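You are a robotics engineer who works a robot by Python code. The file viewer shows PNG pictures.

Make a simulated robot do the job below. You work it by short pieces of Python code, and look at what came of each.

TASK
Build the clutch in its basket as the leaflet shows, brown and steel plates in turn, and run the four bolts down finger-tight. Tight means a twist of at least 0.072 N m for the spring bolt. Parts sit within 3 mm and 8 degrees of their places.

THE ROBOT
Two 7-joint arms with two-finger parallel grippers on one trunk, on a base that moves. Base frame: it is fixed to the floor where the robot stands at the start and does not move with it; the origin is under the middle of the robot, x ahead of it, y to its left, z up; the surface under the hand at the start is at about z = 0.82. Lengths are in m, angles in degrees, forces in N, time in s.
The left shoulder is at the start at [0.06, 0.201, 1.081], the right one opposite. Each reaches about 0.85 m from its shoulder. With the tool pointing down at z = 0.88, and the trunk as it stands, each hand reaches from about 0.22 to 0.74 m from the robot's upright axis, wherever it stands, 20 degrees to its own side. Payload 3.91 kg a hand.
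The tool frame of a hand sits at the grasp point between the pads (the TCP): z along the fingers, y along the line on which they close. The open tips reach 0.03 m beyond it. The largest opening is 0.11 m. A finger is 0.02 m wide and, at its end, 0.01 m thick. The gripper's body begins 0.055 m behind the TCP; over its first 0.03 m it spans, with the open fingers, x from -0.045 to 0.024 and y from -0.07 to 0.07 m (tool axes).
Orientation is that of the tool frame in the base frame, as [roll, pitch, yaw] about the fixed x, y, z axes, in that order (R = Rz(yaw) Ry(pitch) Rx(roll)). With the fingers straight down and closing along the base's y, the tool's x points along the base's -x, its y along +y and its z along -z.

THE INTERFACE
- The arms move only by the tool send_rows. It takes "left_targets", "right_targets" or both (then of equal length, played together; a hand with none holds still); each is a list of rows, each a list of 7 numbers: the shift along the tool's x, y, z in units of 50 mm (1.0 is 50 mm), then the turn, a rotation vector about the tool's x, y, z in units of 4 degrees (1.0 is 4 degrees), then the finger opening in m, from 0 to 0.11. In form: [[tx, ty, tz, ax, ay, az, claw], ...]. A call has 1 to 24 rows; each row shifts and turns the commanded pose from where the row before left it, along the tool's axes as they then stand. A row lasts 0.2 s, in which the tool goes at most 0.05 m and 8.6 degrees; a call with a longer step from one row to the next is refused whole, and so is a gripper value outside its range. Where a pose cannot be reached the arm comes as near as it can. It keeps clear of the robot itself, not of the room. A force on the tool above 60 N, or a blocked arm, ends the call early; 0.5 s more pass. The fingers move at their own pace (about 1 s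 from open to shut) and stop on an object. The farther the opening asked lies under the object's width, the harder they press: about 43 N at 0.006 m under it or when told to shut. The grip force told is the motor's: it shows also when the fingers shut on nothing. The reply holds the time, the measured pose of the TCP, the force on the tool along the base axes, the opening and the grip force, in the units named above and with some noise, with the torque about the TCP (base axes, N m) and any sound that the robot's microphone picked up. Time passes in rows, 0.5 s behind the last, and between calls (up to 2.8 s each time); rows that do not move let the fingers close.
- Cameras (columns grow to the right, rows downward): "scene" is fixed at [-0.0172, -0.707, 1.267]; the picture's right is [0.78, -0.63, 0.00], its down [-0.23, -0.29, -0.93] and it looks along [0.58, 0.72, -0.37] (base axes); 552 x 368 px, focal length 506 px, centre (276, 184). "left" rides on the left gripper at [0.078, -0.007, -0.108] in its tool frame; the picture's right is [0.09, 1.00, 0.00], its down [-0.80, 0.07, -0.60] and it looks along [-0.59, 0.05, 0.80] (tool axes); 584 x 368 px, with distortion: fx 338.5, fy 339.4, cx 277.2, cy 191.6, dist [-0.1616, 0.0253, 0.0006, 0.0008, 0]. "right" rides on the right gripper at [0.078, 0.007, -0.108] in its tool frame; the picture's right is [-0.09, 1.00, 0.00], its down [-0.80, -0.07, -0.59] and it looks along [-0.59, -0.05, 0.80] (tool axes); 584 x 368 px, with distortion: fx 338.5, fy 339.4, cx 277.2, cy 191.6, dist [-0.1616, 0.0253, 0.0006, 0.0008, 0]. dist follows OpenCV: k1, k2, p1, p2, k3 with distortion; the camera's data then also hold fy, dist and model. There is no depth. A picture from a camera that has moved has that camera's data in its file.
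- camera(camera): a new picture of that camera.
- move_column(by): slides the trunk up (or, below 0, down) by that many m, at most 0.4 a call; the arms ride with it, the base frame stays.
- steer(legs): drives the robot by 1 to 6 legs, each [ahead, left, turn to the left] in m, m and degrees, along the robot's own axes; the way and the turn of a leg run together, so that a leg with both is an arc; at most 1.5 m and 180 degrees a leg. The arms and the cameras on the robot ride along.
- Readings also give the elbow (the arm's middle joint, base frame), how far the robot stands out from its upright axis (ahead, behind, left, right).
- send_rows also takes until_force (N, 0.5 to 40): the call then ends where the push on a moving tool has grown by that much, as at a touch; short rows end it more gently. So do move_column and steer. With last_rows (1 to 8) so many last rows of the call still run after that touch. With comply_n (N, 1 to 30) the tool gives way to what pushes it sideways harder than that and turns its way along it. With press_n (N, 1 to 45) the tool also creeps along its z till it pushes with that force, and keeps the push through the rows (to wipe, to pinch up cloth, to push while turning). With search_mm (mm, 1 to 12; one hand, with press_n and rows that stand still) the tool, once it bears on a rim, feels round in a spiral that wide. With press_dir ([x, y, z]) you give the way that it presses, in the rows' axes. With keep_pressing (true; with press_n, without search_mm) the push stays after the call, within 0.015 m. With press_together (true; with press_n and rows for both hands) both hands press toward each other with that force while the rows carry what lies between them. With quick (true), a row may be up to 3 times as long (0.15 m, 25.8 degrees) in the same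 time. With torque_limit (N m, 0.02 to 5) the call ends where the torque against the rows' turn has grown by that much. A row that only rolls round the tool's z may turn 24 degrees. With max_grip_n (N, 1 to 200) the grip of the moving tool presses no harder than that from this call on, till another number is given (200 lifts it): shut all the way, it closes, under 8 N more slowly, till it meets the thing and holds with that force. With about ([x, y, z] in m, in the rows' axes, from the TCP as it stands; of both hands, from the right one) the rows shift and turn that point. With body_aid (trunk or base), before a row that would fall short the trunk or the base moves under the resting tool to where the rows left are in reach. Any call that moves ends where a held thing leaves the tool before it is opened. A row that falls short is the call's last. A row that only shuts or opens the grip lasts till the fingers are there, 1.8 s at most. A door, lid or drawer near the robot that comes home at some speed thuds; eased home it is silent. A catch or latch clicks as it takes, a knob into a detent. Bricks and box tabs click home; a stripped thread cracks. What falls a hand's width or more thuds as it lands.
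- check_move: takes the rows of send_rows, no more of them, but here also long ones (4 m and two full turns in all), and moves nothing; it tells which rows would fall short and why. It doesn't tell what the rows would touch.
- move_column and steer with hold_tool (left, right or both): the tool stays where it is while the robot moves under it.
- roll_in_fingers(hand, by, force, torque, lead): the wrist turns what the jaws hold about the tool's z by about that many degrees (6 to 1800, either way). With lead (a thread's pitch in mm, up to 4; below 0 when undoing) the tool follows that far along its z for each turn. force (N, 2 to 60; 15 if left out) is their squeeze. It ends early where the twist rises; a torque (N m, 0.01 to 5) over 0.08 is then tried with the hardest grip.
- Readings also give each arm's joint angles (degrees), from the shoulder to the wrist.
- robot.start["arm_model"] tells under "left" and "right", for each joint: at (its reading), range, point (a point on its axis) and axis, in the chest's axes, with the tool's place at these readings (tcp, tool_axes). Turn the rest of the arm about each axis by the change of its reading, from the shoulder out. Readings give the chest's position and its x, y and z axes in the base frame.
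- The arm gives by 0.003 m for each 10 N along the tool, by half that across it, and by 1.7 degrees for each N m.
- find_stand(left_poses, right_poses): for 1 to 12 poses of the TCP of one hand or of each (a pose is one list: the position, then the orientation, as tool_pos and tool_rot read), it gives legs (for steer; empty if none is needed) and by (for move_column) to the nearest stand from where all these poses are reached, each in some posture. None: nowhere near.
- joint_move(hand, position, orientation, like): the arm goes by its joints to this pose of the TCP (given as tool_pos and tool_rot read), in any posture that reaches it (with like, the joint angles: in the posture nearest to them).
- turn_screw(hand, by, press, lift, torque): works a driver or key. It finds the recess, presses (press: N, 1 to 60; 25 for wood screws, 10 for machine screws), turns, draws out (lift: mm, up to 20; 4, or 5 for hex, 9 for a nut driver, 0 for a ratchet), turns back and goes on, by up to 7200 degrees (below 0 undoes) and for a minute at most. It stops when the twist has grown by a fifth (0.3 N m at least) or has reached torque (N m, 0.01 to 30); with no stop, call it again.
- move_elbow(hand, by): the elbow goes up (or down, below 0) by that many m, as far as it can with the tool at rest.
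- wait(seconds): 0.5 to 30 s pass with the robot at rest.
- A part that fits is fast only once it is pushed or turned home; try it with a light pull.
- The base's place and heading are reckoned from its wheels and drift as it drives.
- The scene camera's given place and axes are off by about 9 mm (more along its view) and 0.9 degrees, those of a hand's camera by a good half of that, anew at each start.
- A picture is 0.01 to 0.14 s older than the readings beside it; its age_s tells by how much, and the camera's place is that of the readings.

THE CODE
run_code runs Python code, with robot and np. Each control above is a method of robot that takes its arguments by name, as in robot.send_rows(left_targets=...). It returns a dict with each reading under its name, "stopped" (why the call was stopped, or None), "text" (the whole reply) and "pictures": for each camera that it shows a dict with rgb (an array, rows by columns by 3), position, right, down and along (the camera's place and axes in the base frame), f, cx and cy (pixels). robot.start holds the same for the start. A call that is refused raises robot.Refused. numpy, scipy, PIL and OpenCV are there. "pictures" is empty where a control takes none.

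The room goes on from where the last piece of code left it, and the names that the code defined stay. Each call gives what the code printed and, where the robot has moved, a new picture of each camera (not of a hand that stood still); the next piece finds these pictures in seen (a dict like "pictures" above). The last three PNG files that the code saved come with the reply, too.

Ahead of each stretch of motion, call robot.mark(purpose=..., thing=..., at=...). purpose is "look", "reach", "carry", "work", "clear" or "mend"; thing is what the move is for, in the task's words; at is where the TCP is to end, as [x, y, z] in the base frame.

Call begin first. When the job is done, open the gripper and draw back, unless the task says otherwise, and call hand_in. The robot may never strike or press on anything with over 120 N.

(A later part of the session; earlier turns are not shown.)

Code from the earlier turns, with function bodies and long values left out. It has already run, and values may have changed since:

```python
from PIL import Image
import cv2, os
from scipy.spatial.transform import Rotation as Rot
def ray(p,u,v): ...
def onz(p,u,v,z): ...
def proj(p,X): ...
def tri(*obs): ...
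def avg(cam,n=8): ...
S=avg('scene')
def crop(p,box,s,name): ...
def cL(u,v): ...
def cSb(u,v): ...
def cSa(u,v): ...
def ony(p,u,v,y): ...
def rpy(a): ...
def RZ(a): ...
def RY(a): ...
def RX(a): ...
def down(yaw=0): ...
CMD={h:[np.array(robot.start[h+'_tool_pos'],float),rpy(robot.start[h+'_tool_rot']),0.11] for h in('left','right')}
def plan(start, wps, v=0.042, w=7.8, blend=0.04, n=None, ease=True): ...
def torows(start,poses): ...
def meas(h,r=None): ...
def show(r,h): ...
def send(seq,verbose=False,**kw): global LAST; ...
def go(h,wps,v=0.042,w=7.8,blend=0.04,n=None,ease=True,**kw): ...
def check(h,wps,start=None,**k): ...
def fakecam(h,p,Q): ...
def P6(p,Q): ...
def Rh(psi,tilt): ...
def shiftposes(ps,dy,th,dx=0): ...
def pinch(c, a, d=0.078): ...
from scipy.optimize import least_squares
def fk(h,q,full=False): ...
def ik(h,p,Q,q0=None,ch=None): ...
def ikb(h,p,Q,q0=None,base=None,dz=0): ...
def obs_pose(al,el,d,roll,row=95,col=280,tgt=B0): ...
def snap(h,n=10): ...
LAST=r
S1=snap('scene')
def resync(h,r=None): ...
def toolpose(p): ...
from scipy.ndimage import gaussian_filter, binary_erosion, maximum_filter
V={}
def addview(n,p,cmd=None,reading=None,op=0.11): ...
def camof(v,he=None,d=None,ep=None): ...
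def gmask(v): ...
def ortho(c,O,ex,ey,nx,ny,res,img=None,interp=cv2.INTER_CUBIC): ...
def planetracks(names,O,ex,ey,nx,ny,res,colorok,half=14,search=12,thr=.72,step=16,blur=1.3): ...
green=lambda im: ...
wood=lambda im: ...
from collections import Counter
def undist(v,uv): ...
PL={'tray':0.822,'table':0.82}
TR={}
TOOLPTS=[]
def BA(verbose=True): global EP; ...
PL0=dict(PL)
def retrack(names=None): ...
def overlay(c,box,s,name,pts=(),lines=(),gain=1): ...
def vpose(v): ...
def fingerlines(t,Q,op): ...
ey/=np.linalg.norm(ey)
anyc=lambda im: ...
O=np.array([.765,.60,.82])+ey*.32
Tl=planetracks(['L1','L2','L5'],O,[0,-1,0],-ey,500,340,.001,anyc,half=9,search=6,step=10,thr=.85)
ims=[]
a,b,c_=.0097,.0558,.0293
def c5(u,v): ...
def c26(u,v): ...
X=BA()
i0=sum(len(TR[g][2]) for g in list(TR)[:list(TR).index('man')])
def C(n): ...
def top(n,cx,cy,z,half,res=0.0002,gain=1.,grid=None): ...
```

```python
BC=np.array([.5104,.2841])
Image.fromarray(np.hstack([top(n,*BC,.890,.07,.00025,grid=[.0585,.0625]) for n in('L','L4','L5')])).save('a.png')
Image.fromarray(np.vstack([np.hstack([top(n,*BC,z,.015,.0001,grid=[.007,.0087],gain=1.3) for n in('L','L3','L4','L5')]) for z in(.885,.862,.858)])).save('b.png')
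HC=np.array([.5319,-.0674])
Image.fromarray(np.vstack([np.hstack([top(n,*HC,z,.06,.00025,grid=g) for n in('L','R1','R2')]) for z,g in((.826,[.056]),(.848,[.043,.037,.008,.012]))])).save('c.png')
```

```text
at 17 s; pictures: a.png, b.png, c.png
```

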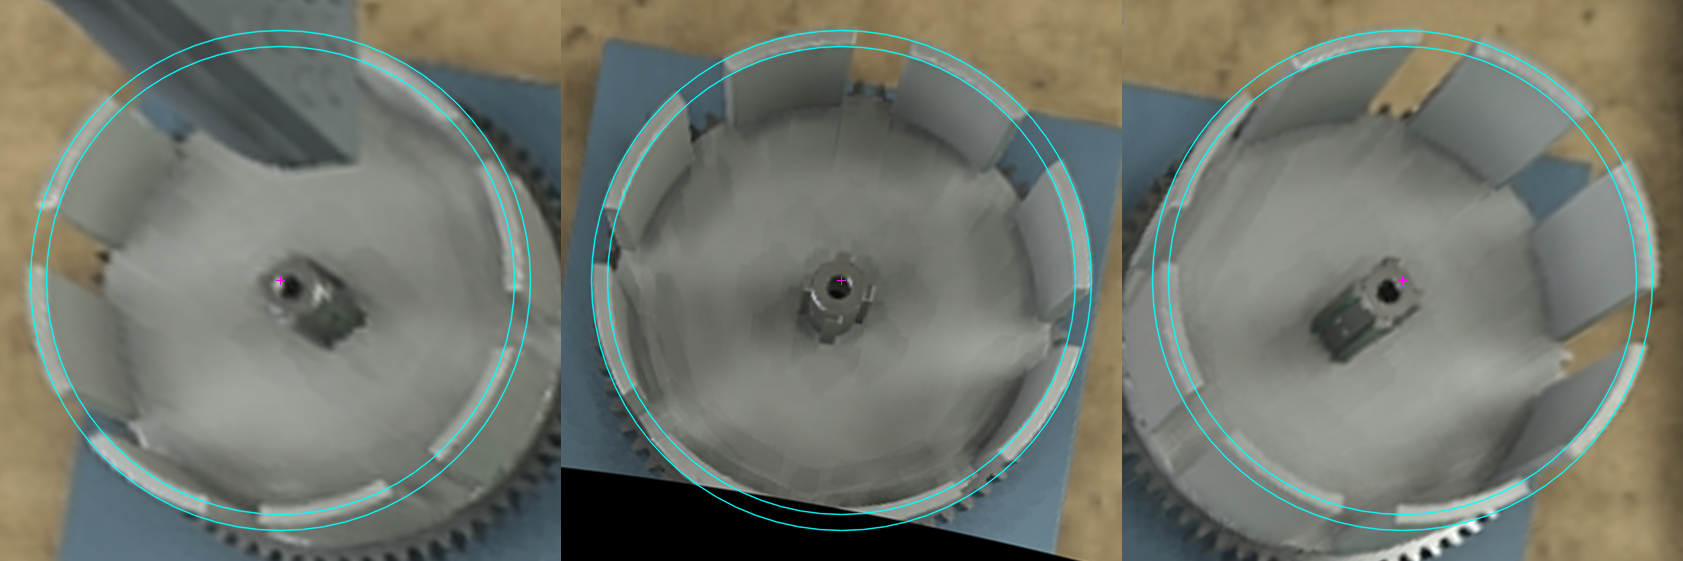

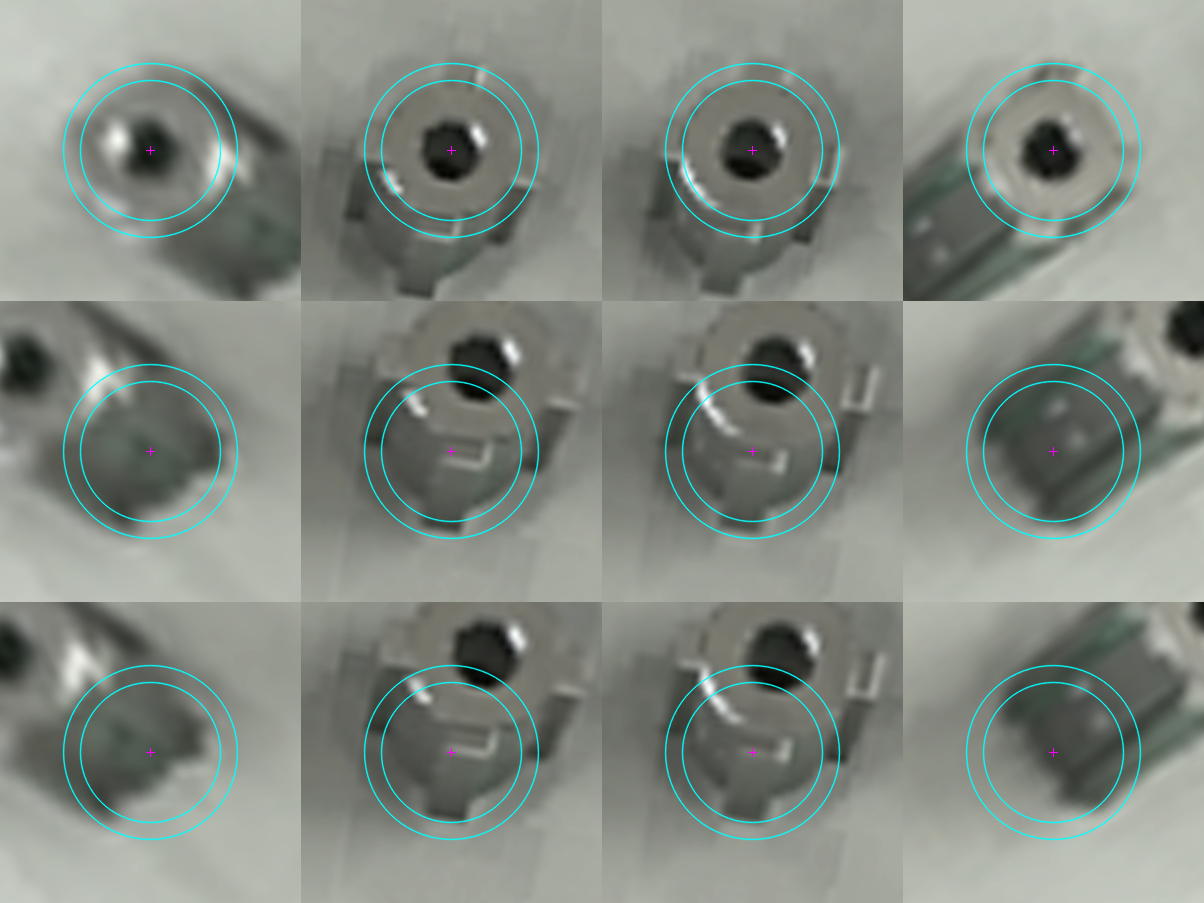

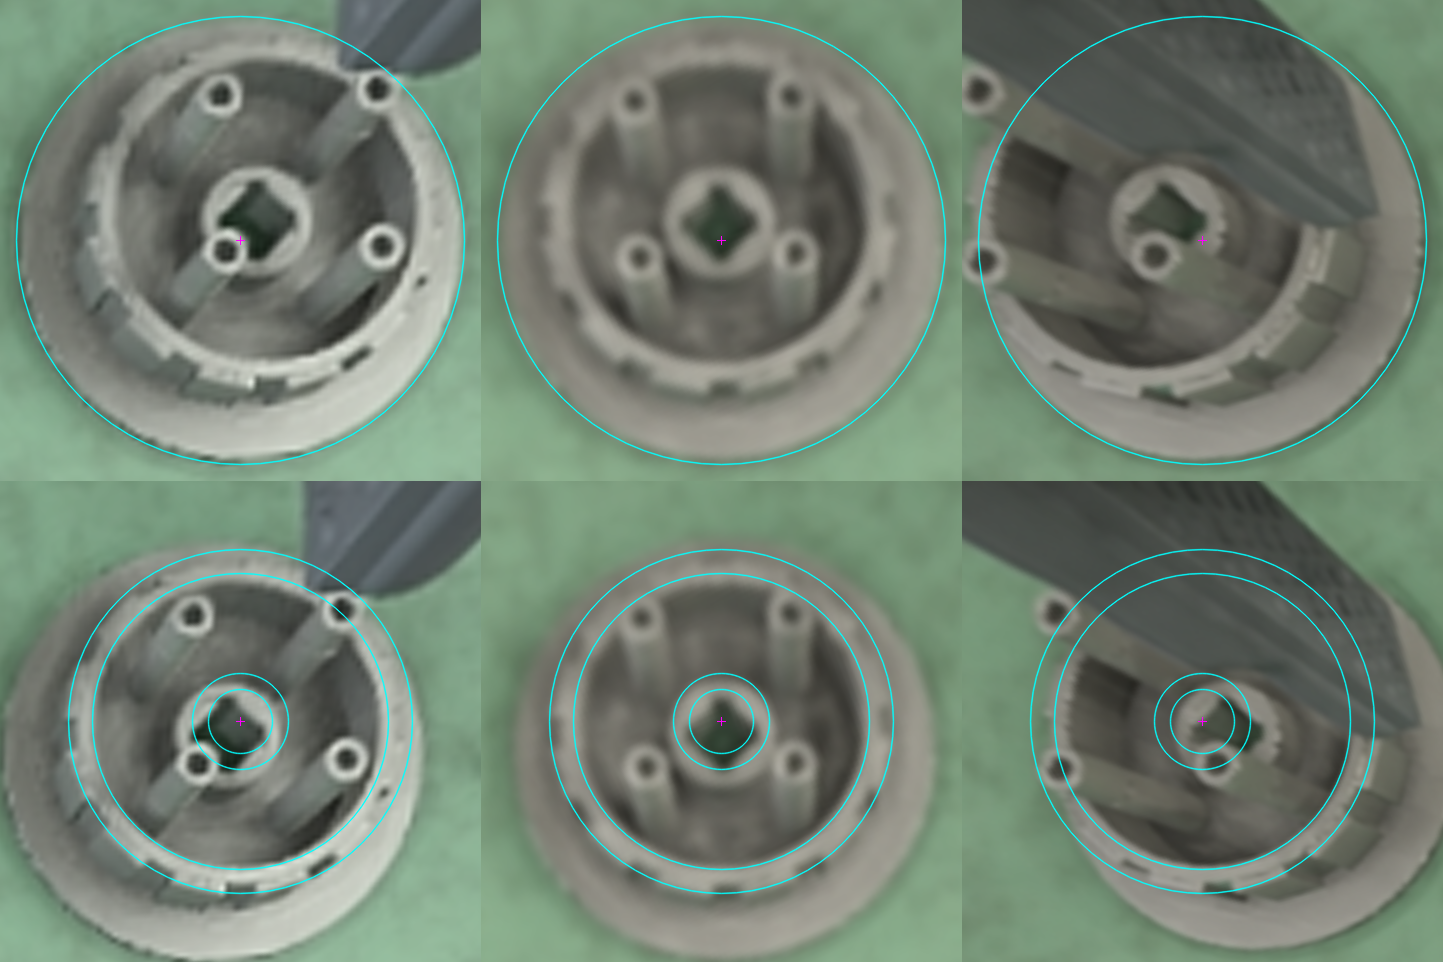

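```python
from scipy.ndimage import map_coordinates
from scipy.optimize import minimize
def grads(c,sg=.7):
    im=c['rgb'].astype(np.float32); return [np.stack([gaussian_filter(im[...,k],sg,order=o) for k in range(3)]) for o in((0,1),(1,0))]
def escore(c,G,curves,mask=None):
    s=0
    for X in curves:
        u=proj(c,X); t=np.gradient(u,axis=0); ln=np.linalg.norm(t,axis=1); n=np.c_[-t[:,1],t[:,0]]/(ln[:,None]+1e-9)
        g=np.array([map_coordinates(G[0][k],u.T[::-1],order=1)*n[:,0]+map_coordinates(G[1][k],u.T[::-1],order=1)*n[:,1] for k in range(3)])
        g=np.sqrt(np.linalg.norm(g,axis=0)+1)
        if mask is not None: g=g*map_coordinates(mask,u.T[::-1],order=0)
        s+=g.sum()
    return s
def efit(model,x0,sc,cams,sg=.7,masks=None):
    Gs=[grads(c,sg) for c in cams]; x0=np.array(x0,float); sc=np.array(sc,float); masks=masks or [None]*len(cams)
    f=lambda z:-sum(escore(c,G,model(x0+z*sc),m) for c,G,m in zip(cams,Gs,masks))
    s=minimize(f,np.zeros(len(x0)),method='Nelder-Mead',options=dict(initial_simplex=np.vstack([np.zeros(len(x0)),np.eye(len(x0))]),xatol=.01,fatol=.01,maxfev=1500))
    return x0+s.x*sc
def arc(c,r,a0=0,a1=360,n=60):
    a=np.radians(np.linspace(a0,a1,n)); return np.array(c)+r*np.c_[np.cos(a),np.sin(a),0*a]
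def basket(x):
    c=x[:3];ph,ri,ro,hw=x[3:]; cs=[]
    for k in range(8):
        a=ph+45*k; cs+=[arc(c,ri,a+hw,a+45-hw,12),arc(c,ro,a+hw,a+45-hw,12)]
        for b in(a+hw,a-hw): cs.append(c+np.linspace(ri,ro,5)[:,None]*[np.cos(np.radians(b)),np.sin(np.radians(b)),0])
    return cs
nm=['L','L3','L4','L5']
BK=efit(basket,[.5104,.2841,.8915,-10,.058,.062,7],[.0005,.0005,.001,1,.0005,.0005,.5],[C(n) for n in nm],masks=[gmask(V[n]) for n in nm]); print(BK)
Image.fromarray(np.hstack([overlay(C('L4'),(150,0,370,190),4,None,lines=basket(BK)),overlay(C('L5'),(165,10,355,200),4,None,lines=basket(BK))])).save('a.png')
def washer(x): return [arc(x[:3],x[3]),arc(x[:3],x[4])]
WS=efit(washer,[.5327,-.2077,.8255,.018,.0095],[.0004]*5,[C(n) for n in('L','R','R1','R2')]); print(WS)
def hub(x):
    c=np.r_[x[:2],x[2]]; return [arc(c+.001*0+x[4]*np.array([np.cos(np.radians(x[3]+45+90*k)),np.sin(np.radians(x[3]+45+90*k)),0]),r,n=20) for k in range(4) for r in(x[5],x[6])]
nm=['L','R1','R2']
HB=efit(hub,[.5319,-.0674,.8683,1.5,.025,.0047,.0028],[.0004,.0004,.0005,1,.0004,.0003,.0003],[C(n) for n in nm],masks=[gmask(V[n]) for n in nm]); print(HB)
```

```text
[ 0.5103  0.2841  0.8926 -9.8615  0.0572  0.0614  6.9266]
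[ 0.5332 -0.2079  0.8249  0.0176  0.0095]
[ 0.5318 -0.0673  0.8689  1.4396  0.0249  0.0052  0.0023]
at 17 s; pictures: a.png
```

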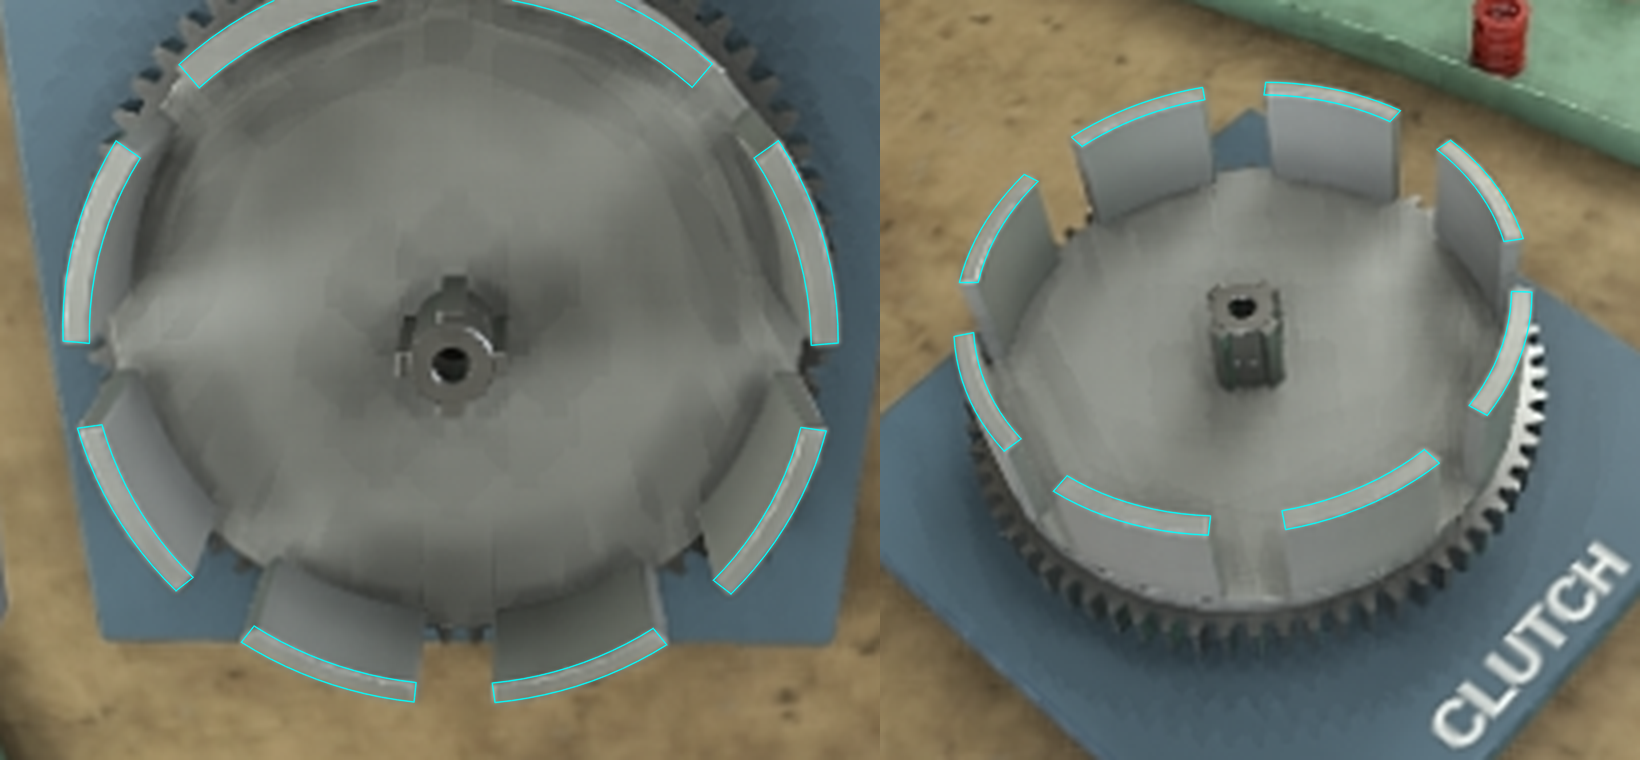

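```python
BC=BK[:2].copy()
gmask0=gmask
def gmask(v):
    if v['hand']=='scene' or v.get('op',.11)>.109: return gmask0(v)
    H,W=v['rgb'].shape[:2]; m=np.ones((H,W),np.uint8); t,Q=vpose(v); c=camof(v); op=v['op']
    for s in(1,-1):
        X=[[x,s*y,z] for x in(-.011,.011) for y,z in((op/2,.031),(op/2+.012,.031),(op/2,-.04),(op/2+.022,-.04),(op/2+.02,.0))]
        cv2.fillConvexPoly(m,cv2.convexHull(proj(c,t+Q.apply(X)).astype(np.int32)),0)
    cv2.fillPoly(m,[np.array([[0,240],[584,210],[584,368],[0,368]] if v['hand']=='right' else [[0,225],[584,258],[584,368],[0,368]])],0)
    return m
OFF={'right':vpose(V['R2'])[0]-CMD['right'][0],'left':vpose(V['L5'])[0]-CMD['left'][0]}; print(OFF)
for h in OFF: CMD[h][0]=CMD[h][0]+OFF[h]
def look(n,h='right',k=8):
    p=snap(h,k); return addview(n,p,CMD[h][0] if not LAST['stopped'] else None,LAST[h+'_tool_pos'],LAST[h+'_opening'])
def loc_tray(n,refs=('R2','R1','R','L')):
    v=V[n]; t,Q=vpose(v); O=[max(.39,t[0]-.12),t[1]-.16,PL['tray']]
    T=planetracks([n]+[r for r in refs if r!=n],O,[1,0,0],[0,1,0],300,320,.001,green,half=10,search=4,step=9,thr=.7,blur=1.5)
    Xs=[];us=[];cs={r:C(r) for r in refs}
    for X,tr in T:
        if n in tr:
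            Xs.append(np.mean([onz(cs[r],*uv,PL['tray']) for r,uv in tr.items() if r!=n],0)); us.append(tr[n])
    Xs,us=np.array(Xs),np.array(us)
    if len(Xs)<5: print('few tracks',len(Xs)); return
    s=least_squares(lambda d:np.r_[((proj(camof(v,d=d),Xs)-us)/.7).ravel(),d[:3]/.001,d[3:]/np.radians(.1)],v['d'],loss='soft_l1',x_scale=1e-3); v['d']=s.x
    print(n,len(Xs),'res',np.median(np.abs(s.fun[:-6]*.7)).round(2),'pose',vpose(v)[0],'-cmd mm',np.round((vpose(v)[0]-CMD[v['hand']][0])*1e3,1),'rot-cmd',np.round(np.degrees((vpose(v)[1]*CMD[v['hand']][1].inv()).as_rotvec()),2))
W=np.array([WS[0],WS[1],0])
robot.mark(purpose='reach',thing='washer',at=[W[0],W[1],.853])
r=go('right',[(W+[0,0,.89],down(15),.056),(W+[0,0,.862],None,.05)])
look('R3'); loc_tray('R3')
w=efit(washer,WS,[.0004,.0004,1e-6,.0002,.0002],[C('R3')],masks=[gmask(V['R3'])]); print(w,vpose(V['R3'])[1].inv().apply(w[:3]-vpose(V['R3'])[0]))
overlay(C('R3'),(170,40,390,220),5,'a.png',lines=washer(w)+fingerlines(*vpose(V['R3']),V['R3']['op']));
```

```text
{'right': array([-0.0004,  0.0007, -0.001 ]), 'left': array([-0.0002,  0.0004, -0.0001])}
right t 18.3 pos [ 0.5331 -0.2092  0.8619] err mm [-0.1 -1.3 -0.1] rot err [ 0.1  0.1 -0. ] F [0.5, 0.1, -0.1] T [-0.04, -0.02, -0.01] open 0.0502 grip 0.1 q [15.8, 31.4, -30.0, 107.7, 0.0, 31.2, -25.1] stopped None
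["right joints allow a turn about the tool's z of: [250.0, -190.0]"]
R3 120 res 0.43 pose [ 0.5328 -0.2101  0.8618] -cmd mm [-0.4 -2.2 -0.2] rot-cmd [0.09 0.1  0.1 ]
[ 0.5329 -0.2078  0.8249  0.018   0.0091] [-0.0007  0.0021  0.037 ]
at 18 s; pictures: scene, right, a.png
```

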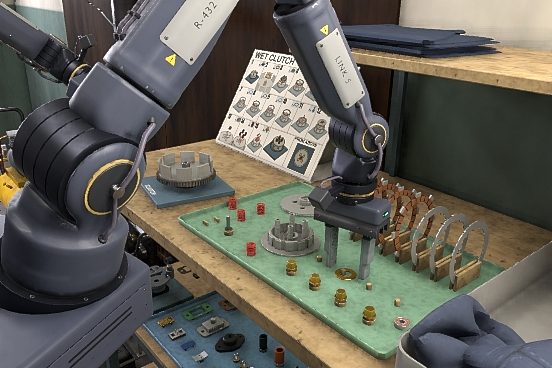

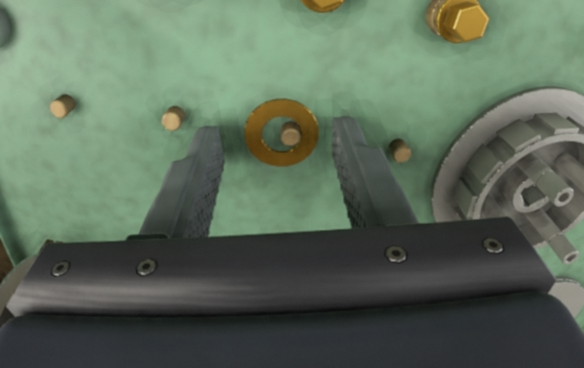

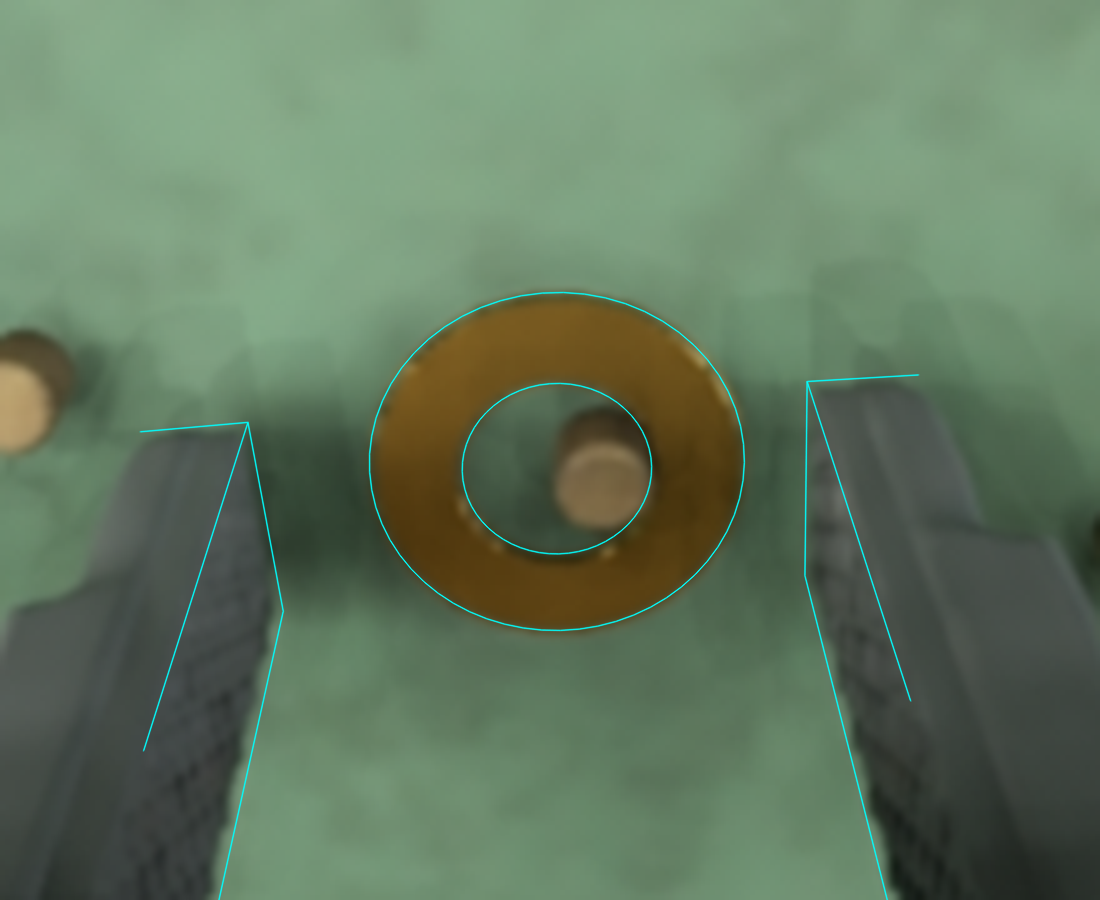

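```python
t,Q=vpose(V['R3']); CMD['right'][0]=t.copy()
W=np.array([w[0],w[1],0])
r=go('right',[(W+[0,0,.8565],None,.046),(W+[0,0,.8515],None,.046)],v=.002,blend=0,ease=False,until_force=2.0,verbose=True)
look('R4'); loc_tray('R4')
```

```text
right t 20.3 pos [ 0.532  -0.2054  0.8541] err mm [-0.9  2.4  2.6] rot err [-0.   0.1  0.1] F [0.4, -0.5, -0.4] T [0.0, 0.02, 0.0] open 0.0461 grip 0.1 q [16.0, 32.7, -29.6, 108.0, 0.3, 29.9, -24.8] stopped stopped in row 6 (right hand): the force on the tool changed by as much as was asked; the commanded pose now lies on the row's line, as far along as the tool got
t: 20.3
left_tool_pos: [0.4117, 0.3942, 1.0075]
left_tool_rot: [-167.3, -58.1, -71.5]
left_force: [-0.9, 1.2, 0.1]
left_wrist_torque: [-0.01, 0.0, 0.0]
left_opening: 0.11
left_grasp_force: 0.1
left_joint angles: [13.5, 43.7, 5.1, 80.9, 39.3, 65.7, 55.1]
left_elbow: [0.0791, 0.4372, 1.2913]
right_tool_pos: [0.532, -0.2054, 0.8541]
right_tool_rot: [-180.0, -0.1, -164.9]
right_force: [0.4, -0.5, -0.4]
right_wrist_torque: [0.0, 0.02, 0.0]
right_opening: 0.0461
right_grasp_force: 0.1
right_joint angles: [16.0, 32.7, -29.6, 108.0, 0.3, 29.9, -24.8]
right_elbow: [0.3814, -0.1812, 1.3314]
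right joints allow a turn about the tool's z of: [250.0, -190.0]
trunk travel left (down, up): [-0.525, 0.065]
robot x, y, heading: [0.0044, 0.0002, 30.3]
stands out: [0.625, 0.287, 0.402, 0.506]
chest position: [0.0027, 0.0004, 1.0806]
chest axes: [[0.8632, 0.5049, -0.0021], [-0.5049, 0.8632, 0.0003], [0.002, 0.0008, 1.0]]
stopped in row 6 (right hand): the force on the tool changed by as much as was asked; the commanded pose now lies on the row's line, as far along as the tool got
R4 98 res 0.4 pose [ 0.5316 -0.2061  0.8535] -cmd mm [-1.3  1.7  2. ] rot-cmd [0.08 0.11 0.11]
at 20 s; pictures: scene, right
```

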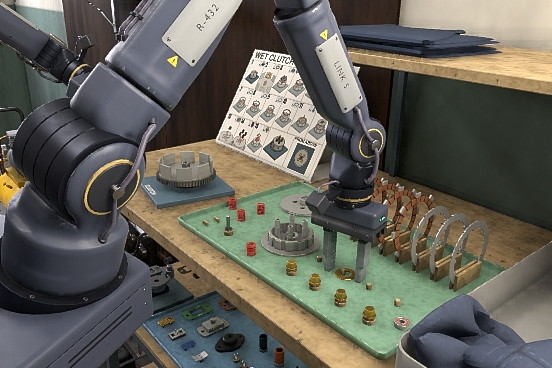

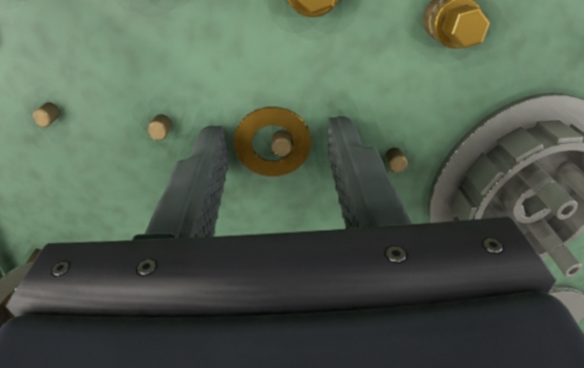

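```python
t,Q=vpose(V['R4']); CMD['right'][0]=t.copy()
def grip(h,o,n=1,**kw): return send({h:[(CMD[h][0],CMD[h][1],o)]*n},**kw)
r=grip('right',0.0,max_grip_n=15)
robot.mark(purpose='carry',thing='washer',at=[BC[0],BC[1],.895])
r=go('right',[(CMD['right'][0]+[0,0,.03],None,0)],v=.015)
look('R5')
def toolcam(v):
    u=dict(v); u['t']=np.zeros(3);u['Q']=Rot.identity();u['d']=np.zeros(6);u['epoch']=1; return camof(u)
ct=toolcam(V['R5'])
wt=efit(washer,[0,0,.0285,.018,.0091],[.0005,.0005,.0003,1e-6,1e-6],[ct]); print(wt)
overlay(ct,(170,40,390,220),5,'a.png',lines=washer(wt));
```

```text
right t 22.1 pos [ 0.5321 -0.2057  0.8543] err mm [0.5 0.4 0.8] rot err [ 0.  -0.1  0.1] F [-0.3, 0.1, 0.3] T [-0.03, 0.0, 0.0] open 0.0326 grip 13.0 q [16.0, 32.6, -29.5, 108.1, 0.3, 29.7, -24.8] stopped None
["right joints allow a turn about the tool's z of: [250.0, -190.0]"]
right t 23.2 pos [ 0.533  -0.2059  0.8815] err mm [ 1.4  0.2 -2. ] rot err [ 0.  -0.1  0.1] F [0.9, 0.5, -0.7] T [-0.02, -0.02, 0.0] open 0.0326 grip 12.3 q [13.1, 28.5, -31.4, 108.0, -1.5, 33.9, -23.2] stopped None
["right joints allow a turn about the tool's z of: [250.0, -190.0]"]
[-0.0018 -0.      0.027   0.0176  0.0094]
at 23 s; pictures: scene, right, a.png
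```

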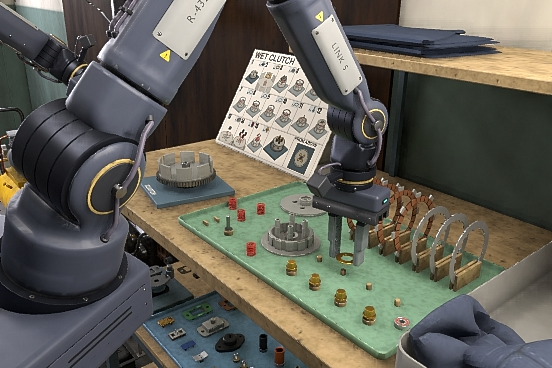

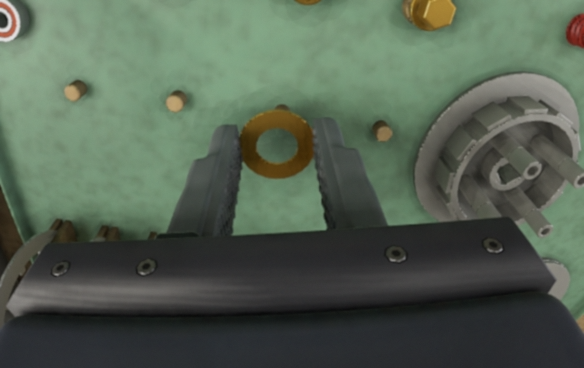

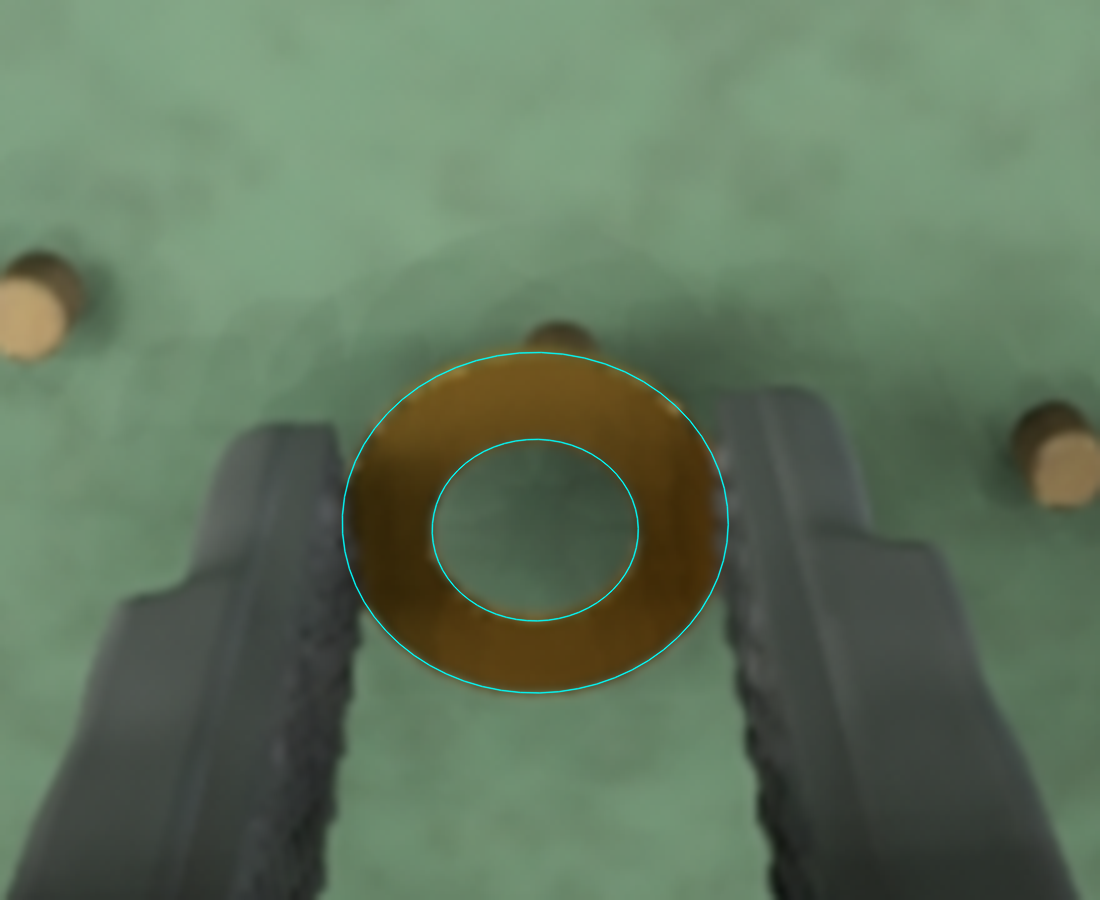

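```python
Qb=down(75); off=np.array([-.0018,0,0])
pb=np.r_[BC,.921]-Qb.apply(off)
wps=[(CMD['right'][0]+[0,.03,.07],None,0),(pb+[0,-.02,.035],Qb,0),(pb,Qb,0)]
check('right',wps)
r=go('right',wps)
def loc_basket(n,sg=.9):
    v=V[n]; G=grads(v,sg); m=gmask(v); cs=basket(BK); d0=v['d'].copy(); t,Q=vpose(v); cpos=C(n)['position']
    def dd(z): return d0+np.r_[z[:3]*.0007,0,0,z[3]*.002]
    f=lambda z:-escore(camof(v,d=dd(z)),G,cs,m)+.5*z[3]**2
    best=min(([a,b,0,0] for a in np.arange(-4,4.1,1) for b in np.arange(-4,4.1,1)),key=lambda z:f(np.array(z))); best=np.array(best)
    s=minimize(f,best,method='Nelder-Mead',options=dict(initial_simplex=best+np.vstack([np.zeros(4),np.eye(4)]),xatol=.02,fatol=.02)); v['d']=dd(s.x)
    h=v['hand']; print(n,'pose',vpose(v)[0],'-cmd mm',np.round((vpose(v)[0]-CMD[h][0])*1e3,1),'rot-cmd',np.round(np.degrees((vpose(v)[1]*CMD[h][1].inv()).as_rotvec()),2))
look('R6'); loc_basket('R6')
def leftview():
    v=dict(V['L5']); v['rgb']=avg('left',6)['rgb']; return camof(v)
cl=leftview(); t,Q=vpose(V['R6'])
ws=[t+Q.apply(c) for c in washer(wt)]; shaft=[arc(np.r_[BC,.885],.007)]
a=overlay(C('R6'),(130,0,430,230),3.5,None,lines=basket(BK)+shaft); b=overlay(cl,(190,20,330,135),7,None,lines=ws+shaft+basket(BK))
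Image.fromarray(np.hstack([a,b])).save('a.png')
```

```text
every row is in reach
right t 26.7 pos [0.5087 0.2837 0.9205] err mm [-1.1  1.3 -0.5] rot err [-0.1 -0.2  0.2] F [-0.5, 0.8, 0.1] T [-0.01, 0.02, 0.0] open 0.0326 grip 11.8 q [-25.5, 62.6, -10.2, 62.8, -11.2, 62.4, -18.8] stopped None
["right joints allow a turn about the tool's z of: [220.0, -170.0]"]
R6 pose [0.5093 0.2835 0.9204] -cmd mm [-0.5  1.1 -0.6] rot-cmd [-0.01 -0.12  0.31]
at 27 s; pictures: scene, right
```

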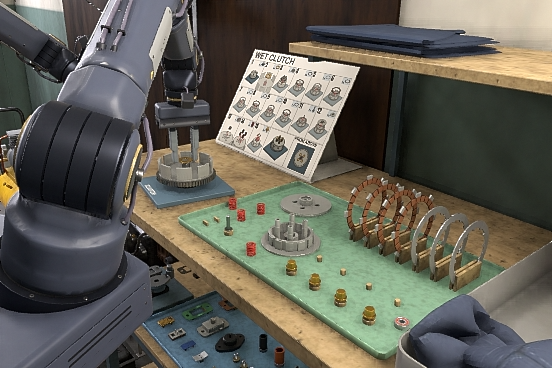

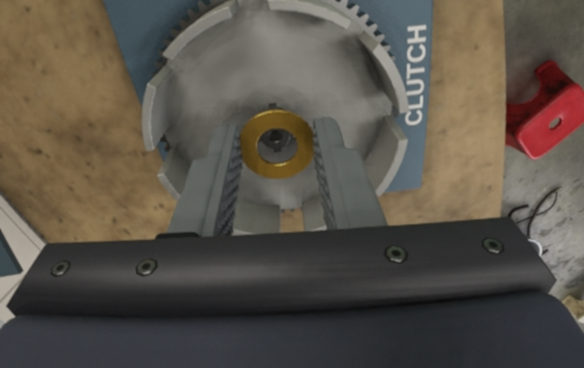

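```python
Image.fromarray(a).save('a.png'); Image.fromarray(b).save('b.png')
c6=C('R6'); x0=np.r_[t+Q.apply(wt[:3]),.0178,.0093]
ww=efit(washer,x0,[.0005,.0005,.0005,1e-7,1e-7],[c6,cl]); print(x0,ww,Q.inv().apply(ww[:3]-t))
```

```text
[0.5099 0.2853 0.8935 0.0178 0.0093] [0.5102 0.2863 0.8913 0.0178 0.0093] [-0.0029 -0.0001  0.0291]
at 27 s; pictures: a.png, b.png
```

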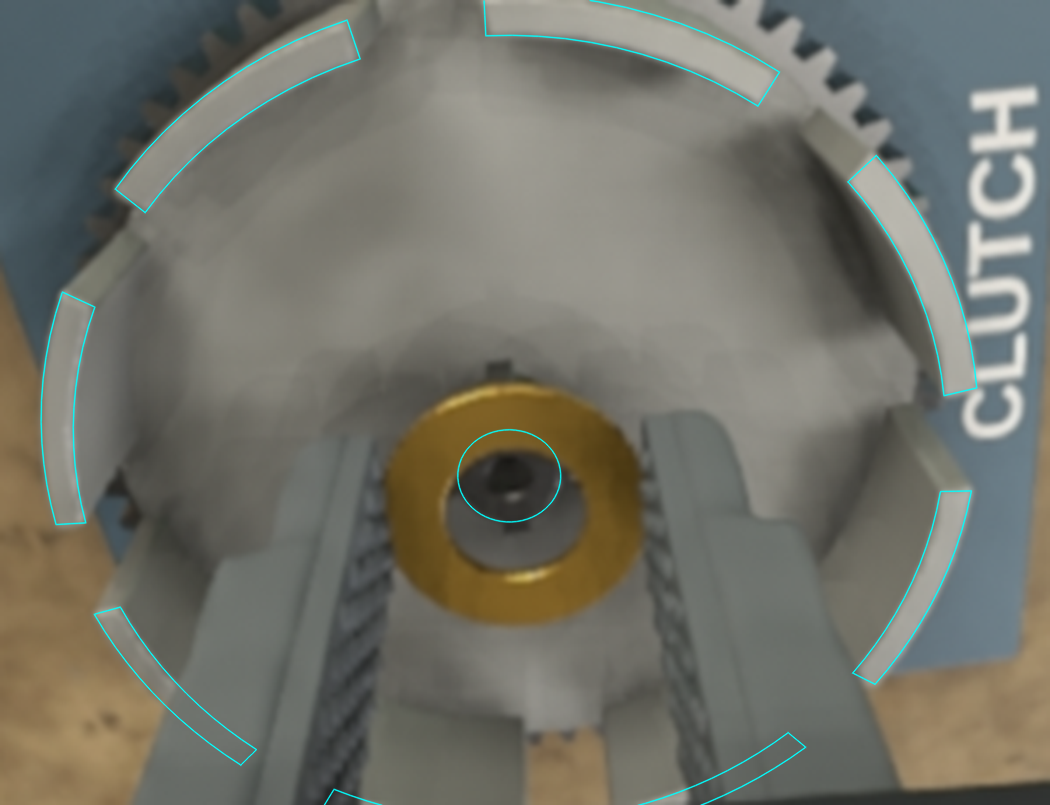

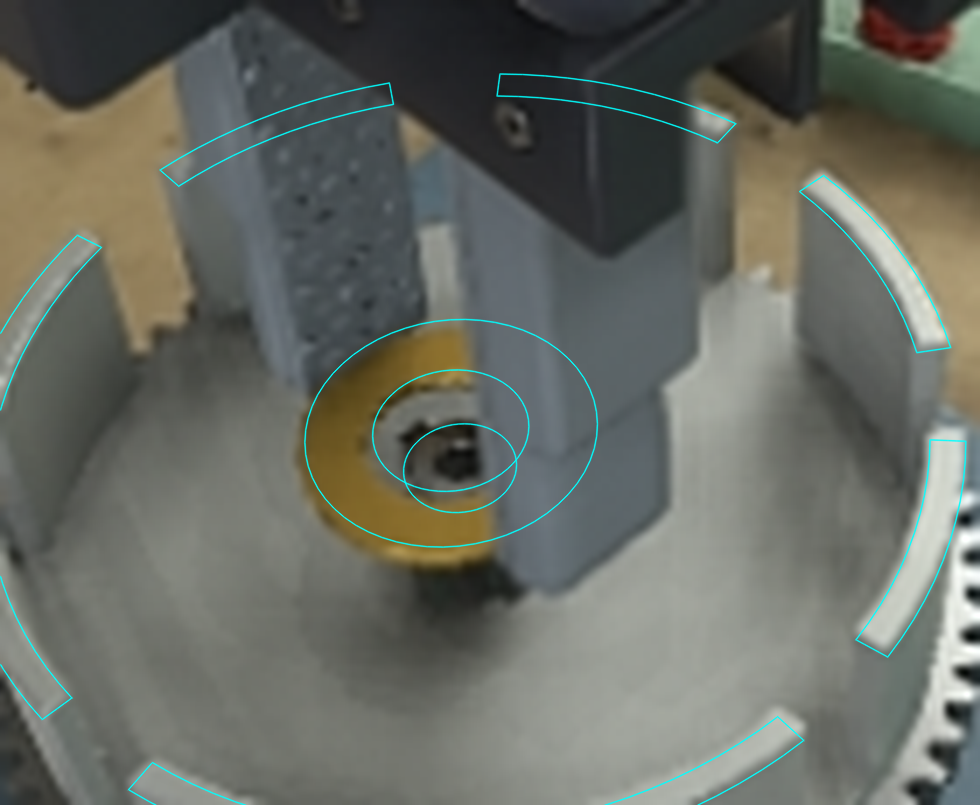

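```python
def leftview(fit=True):
    v=dict(V['L5']); v['rgb']=avg('left',6)['rgb']; v['d']=V.get('LV',V['L5'])['d'].copy(); V['LV']=v
    if fit:
        G=grads(v,.7); cs=basket(BK); d0=V['L5']['d']
        s=minimize(lambda z:-escore(camof(v,d=d0+np.r_[z*.0005,0,0,0]),G,cs)+2*z@z,(v['d']-d0)[:3]/.0005,method='Nelder-Mead',options=dict(initial_simplex=(v['d']-d0)[:3]/.0005+np.vstack([np.zeros(3),np.eye(3)]),xatol=.02,fatol=.02))
        v['d']=d0+np.r_[s.x*.0005,0,0,0]
    return camof(v)
cl=leftview(); print((V['LV']['d']-V['L5']['d'])*1e3)
ww=efit(washer,ww,[.0005,.0005,.0005,1e-7,1e-7],[c6,cl]); off=Q.inv().apply(ww[:3]-t); print(ww,off)
tgt=np.r_[BC,.8885]-Q.apply(off); print(tgt,tgt-CMD['right'][0],tgt-t)
mid=(t+CMD['right'][0])/2; CMD['right'][0]=mid
r=go('right',[(tgt,None,0)],n=2)
look('R7'); loc_basket('R7'); t,Q=vpose(V['R7']); print('washer',t+Q.apply(off)-np.r_[BC,.885])
```

```text
[-0.438   0.7884 -0.0647  0.      0.      0.    ]
[0.5103 0.2867 0.8906 0.0178 0.0093] [-0.0033 -0.0001  0.0299]
[0.5093 0.281  0.9184] [-0.0005 -0.0014 -0.0026] [-0.     -0.0026 -0.0021]
right t 28.1 pos [0.5104 0.2809 0.9192] err mm [ 1.1 -0.1  0.8] rot err [-0.  -0.1  0.1] F [0.5, -0.7, 0.8] T [0.01, -0.03, -0.03] open 0.0326 grip 12.3 q [-25.2, 62.4, -10.2, 63.6, -11.3, 61.7, -19.0] stopped None
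["right joints allow a turn about the tool's z of: [220.0, -170.0]"]
R7 pose [0.5102 0.2804 0.9177] -cmd mm [ 1.  -0.5 -0.6] rot-cmd [-0.04 -0.12  0.23]
washer [ 0.001  -0.0006  0.0029]
at 28 s; pictures: scene, right
```

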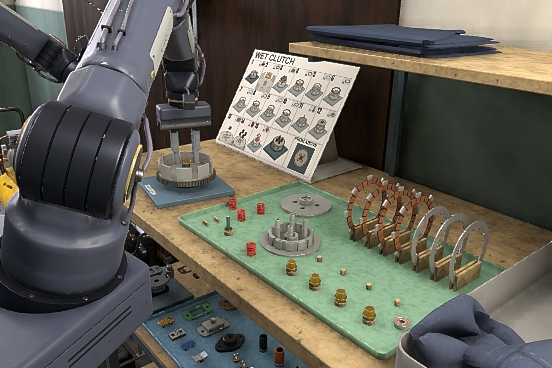

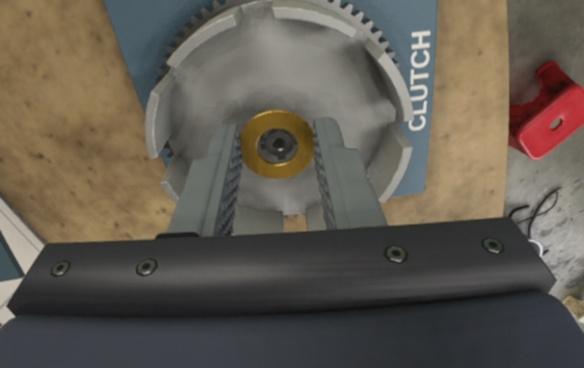

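```python
CMD['right'][0]=t.copy()
tgt=np.r_[BC,.8885]-Q.apply(off)
r=go('right',[(np.r_[tgt[:2],.9165],None,0),(np.r_[tgt[:2],.911],None,0),(np.r_[tgt[:2],.890],None,0)],v=.003,blend=0,ease=False,until_force=2.5)
look('R8'); loc_basket('R8'); t,Q=vpose(V['R8']); print('washer',t+Q.apply(off))
cl=leftview(); crop(cl,(190,20,330,135),7,'b.png')
```

```text
right t 30.6 pos [0.5097 0.2815 0.896 ] err mm [0.4 0.5 6. ] rot err [ 0.1 -0.1  0.2] F [-0.1, 0.3, 0.0] T [0.01, 0.02, 0.0] open 0.0326 grip 12.2 q [-24.6, 64.4, -10.2, 63.9, -11.4, 59.2, -18.8] stopped stopped in row 10 (right hand): the force on the tool changed by as much as was asked; the commanded pose now lies on the row's line, as far along as the tool got
["right joints allow a turn about the tool's z of: [220.0, -170.0]", "stopped in row 10 (right hand): the force on the tool changed by as much as was asked; the commanded pose now lies on the row's line, as far along as the tool got"]
R8 pose [0.5097 0.2811 0.8955] -cmd mm [0.4 0.1 5.5] rot-cmd [-0.02 -0.14  0.28]
washer [0.5107 0.2842 0.8656]
at 31 s; pictures: scene, right, b.png
```

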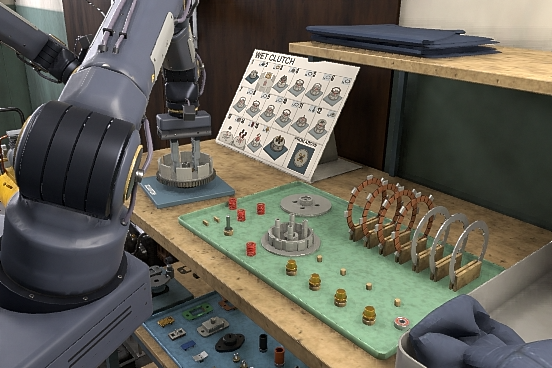

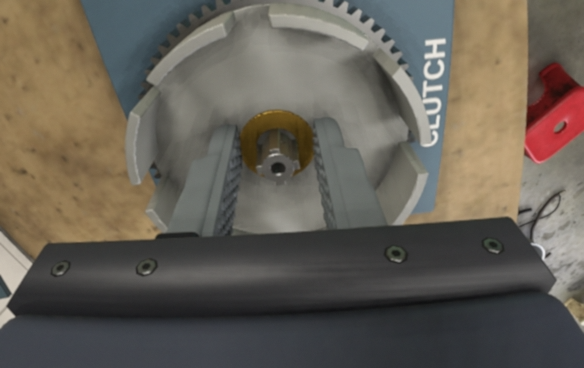

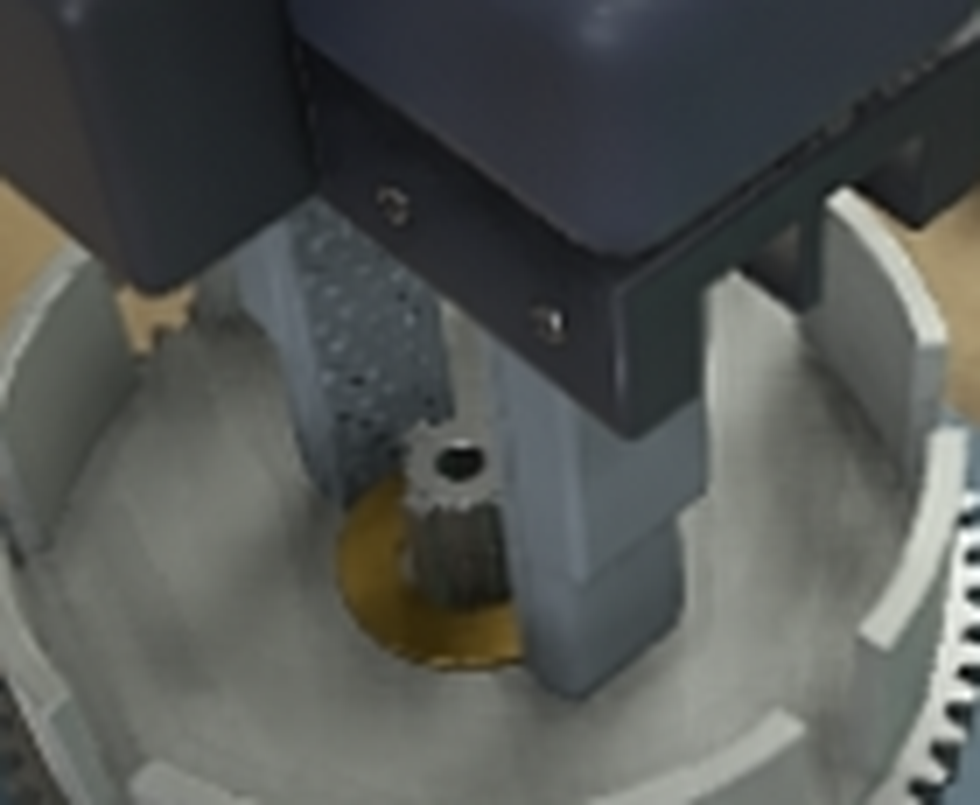

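```python
def settle(seq,k=1): return list(seq)+[seq[-1]]*k
def gos(h,wps,k=2,v=0.042,w=7.8,blend=0.04,n=None,**kw): return send({h:settle(plan(CMD[h],wps,v,w,blend,n),k)},**kw)
CMD['right'][0]=t.copy()
robot.mark(purpose='clear',thing='washer',at=[t[0],t[1],.94])
p0_=CMD['right'][0]
r=send({'right':[(p0_,CMD['right'][1],.044)]+plan(CMD['right'][:2]+[.044],[(p0_+[0,0,.045],None,.046)],v=.025,ease=False)})
Qh=down(HB[3]+45); H=np.r_[HB[:2],0]
robot.mark(purpose='reach',thing='hub',at=list(H+[0,0,.883]))
r=gos('right',[(CMD['right'][0]+[0,-.03,.02],None,.06),(H+[0,0.02,.955],Qh,.08),(H+[0,0,.905],Qh,.08)])
look('R9'); loc_tray('R9')
hb=efit(hub,HB,[.0004,.0004,1e-7,1,1e-7,.0002,.0002],[C('R9')],masks=[gmask(V['R9'])]); print(hb)
def drum(c,ph,r0=.0405,r1=.043,hw=4.8):
    cs=[]
    for k in range(12):
        a=ph+30*k; cs+=[arc(c,r1,a+hw,a+30-hw,8),arc(c,r0,a-hw,a+hw,4)]
        for b in(a+hw,a-hw): cs.append(c+np.linspace(r0,r1,3)[:,None]*[np.cos(np.radians(b)),np.sin(np.radians(b)),0])
    return cs
overlay(C('R9'),(140,10,420,230),5,'a.png',lines=hub(hb)+drum(np.r_[hb[:2],.848],hb[3]));
cl=leftview(); crop(cl,(190,20,330,135),7,'b.png')
```

```text
right t 32.6 pos [0.5079 0.2813 0.9414] err mm [-1.8  0.2  0.9] rot err [-0.1 -0.2  0.2] F [0.5, 0.0, 0.6] T [0.02, 0.01, -0.01] open 0.0459 grip 0.1 q [-26.1, 60.4, -10.0, 63.1, -11.4, 64.3, -18.7] stopped None
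["right joints allow a turn about the tool's z of: [220.0, -170.0]"]
right t 35.9 pos [ 0.531  -0.0664  0.9068] err mm [-0.8  0.9  1.8] rot err [ 0.  -0.3  0.1] F [0.2, 0.1, -0.7] T [0.01, 0.04, -0.01] open 0.08 grip 0.0 q [-1.6, 30.3, -22.9, 107.7, -12.8, 38.0, -24.4] stopped None
["right joints allow a turn about the tool's z of: [260.0, -170.0]"]
R9 112 res 0.42 pose [ 0.5314 -0.0678  0.9059] -cmd mm [-0.3 -0.5  0.9] rot-cmd [-0.06 -0.18  0.01]
[ 0.532  -0.0674  0.8689  1.8186  0.0249  0.005   0.0027]
at 36 s; pictures: scene, right, a.png, b.png
```

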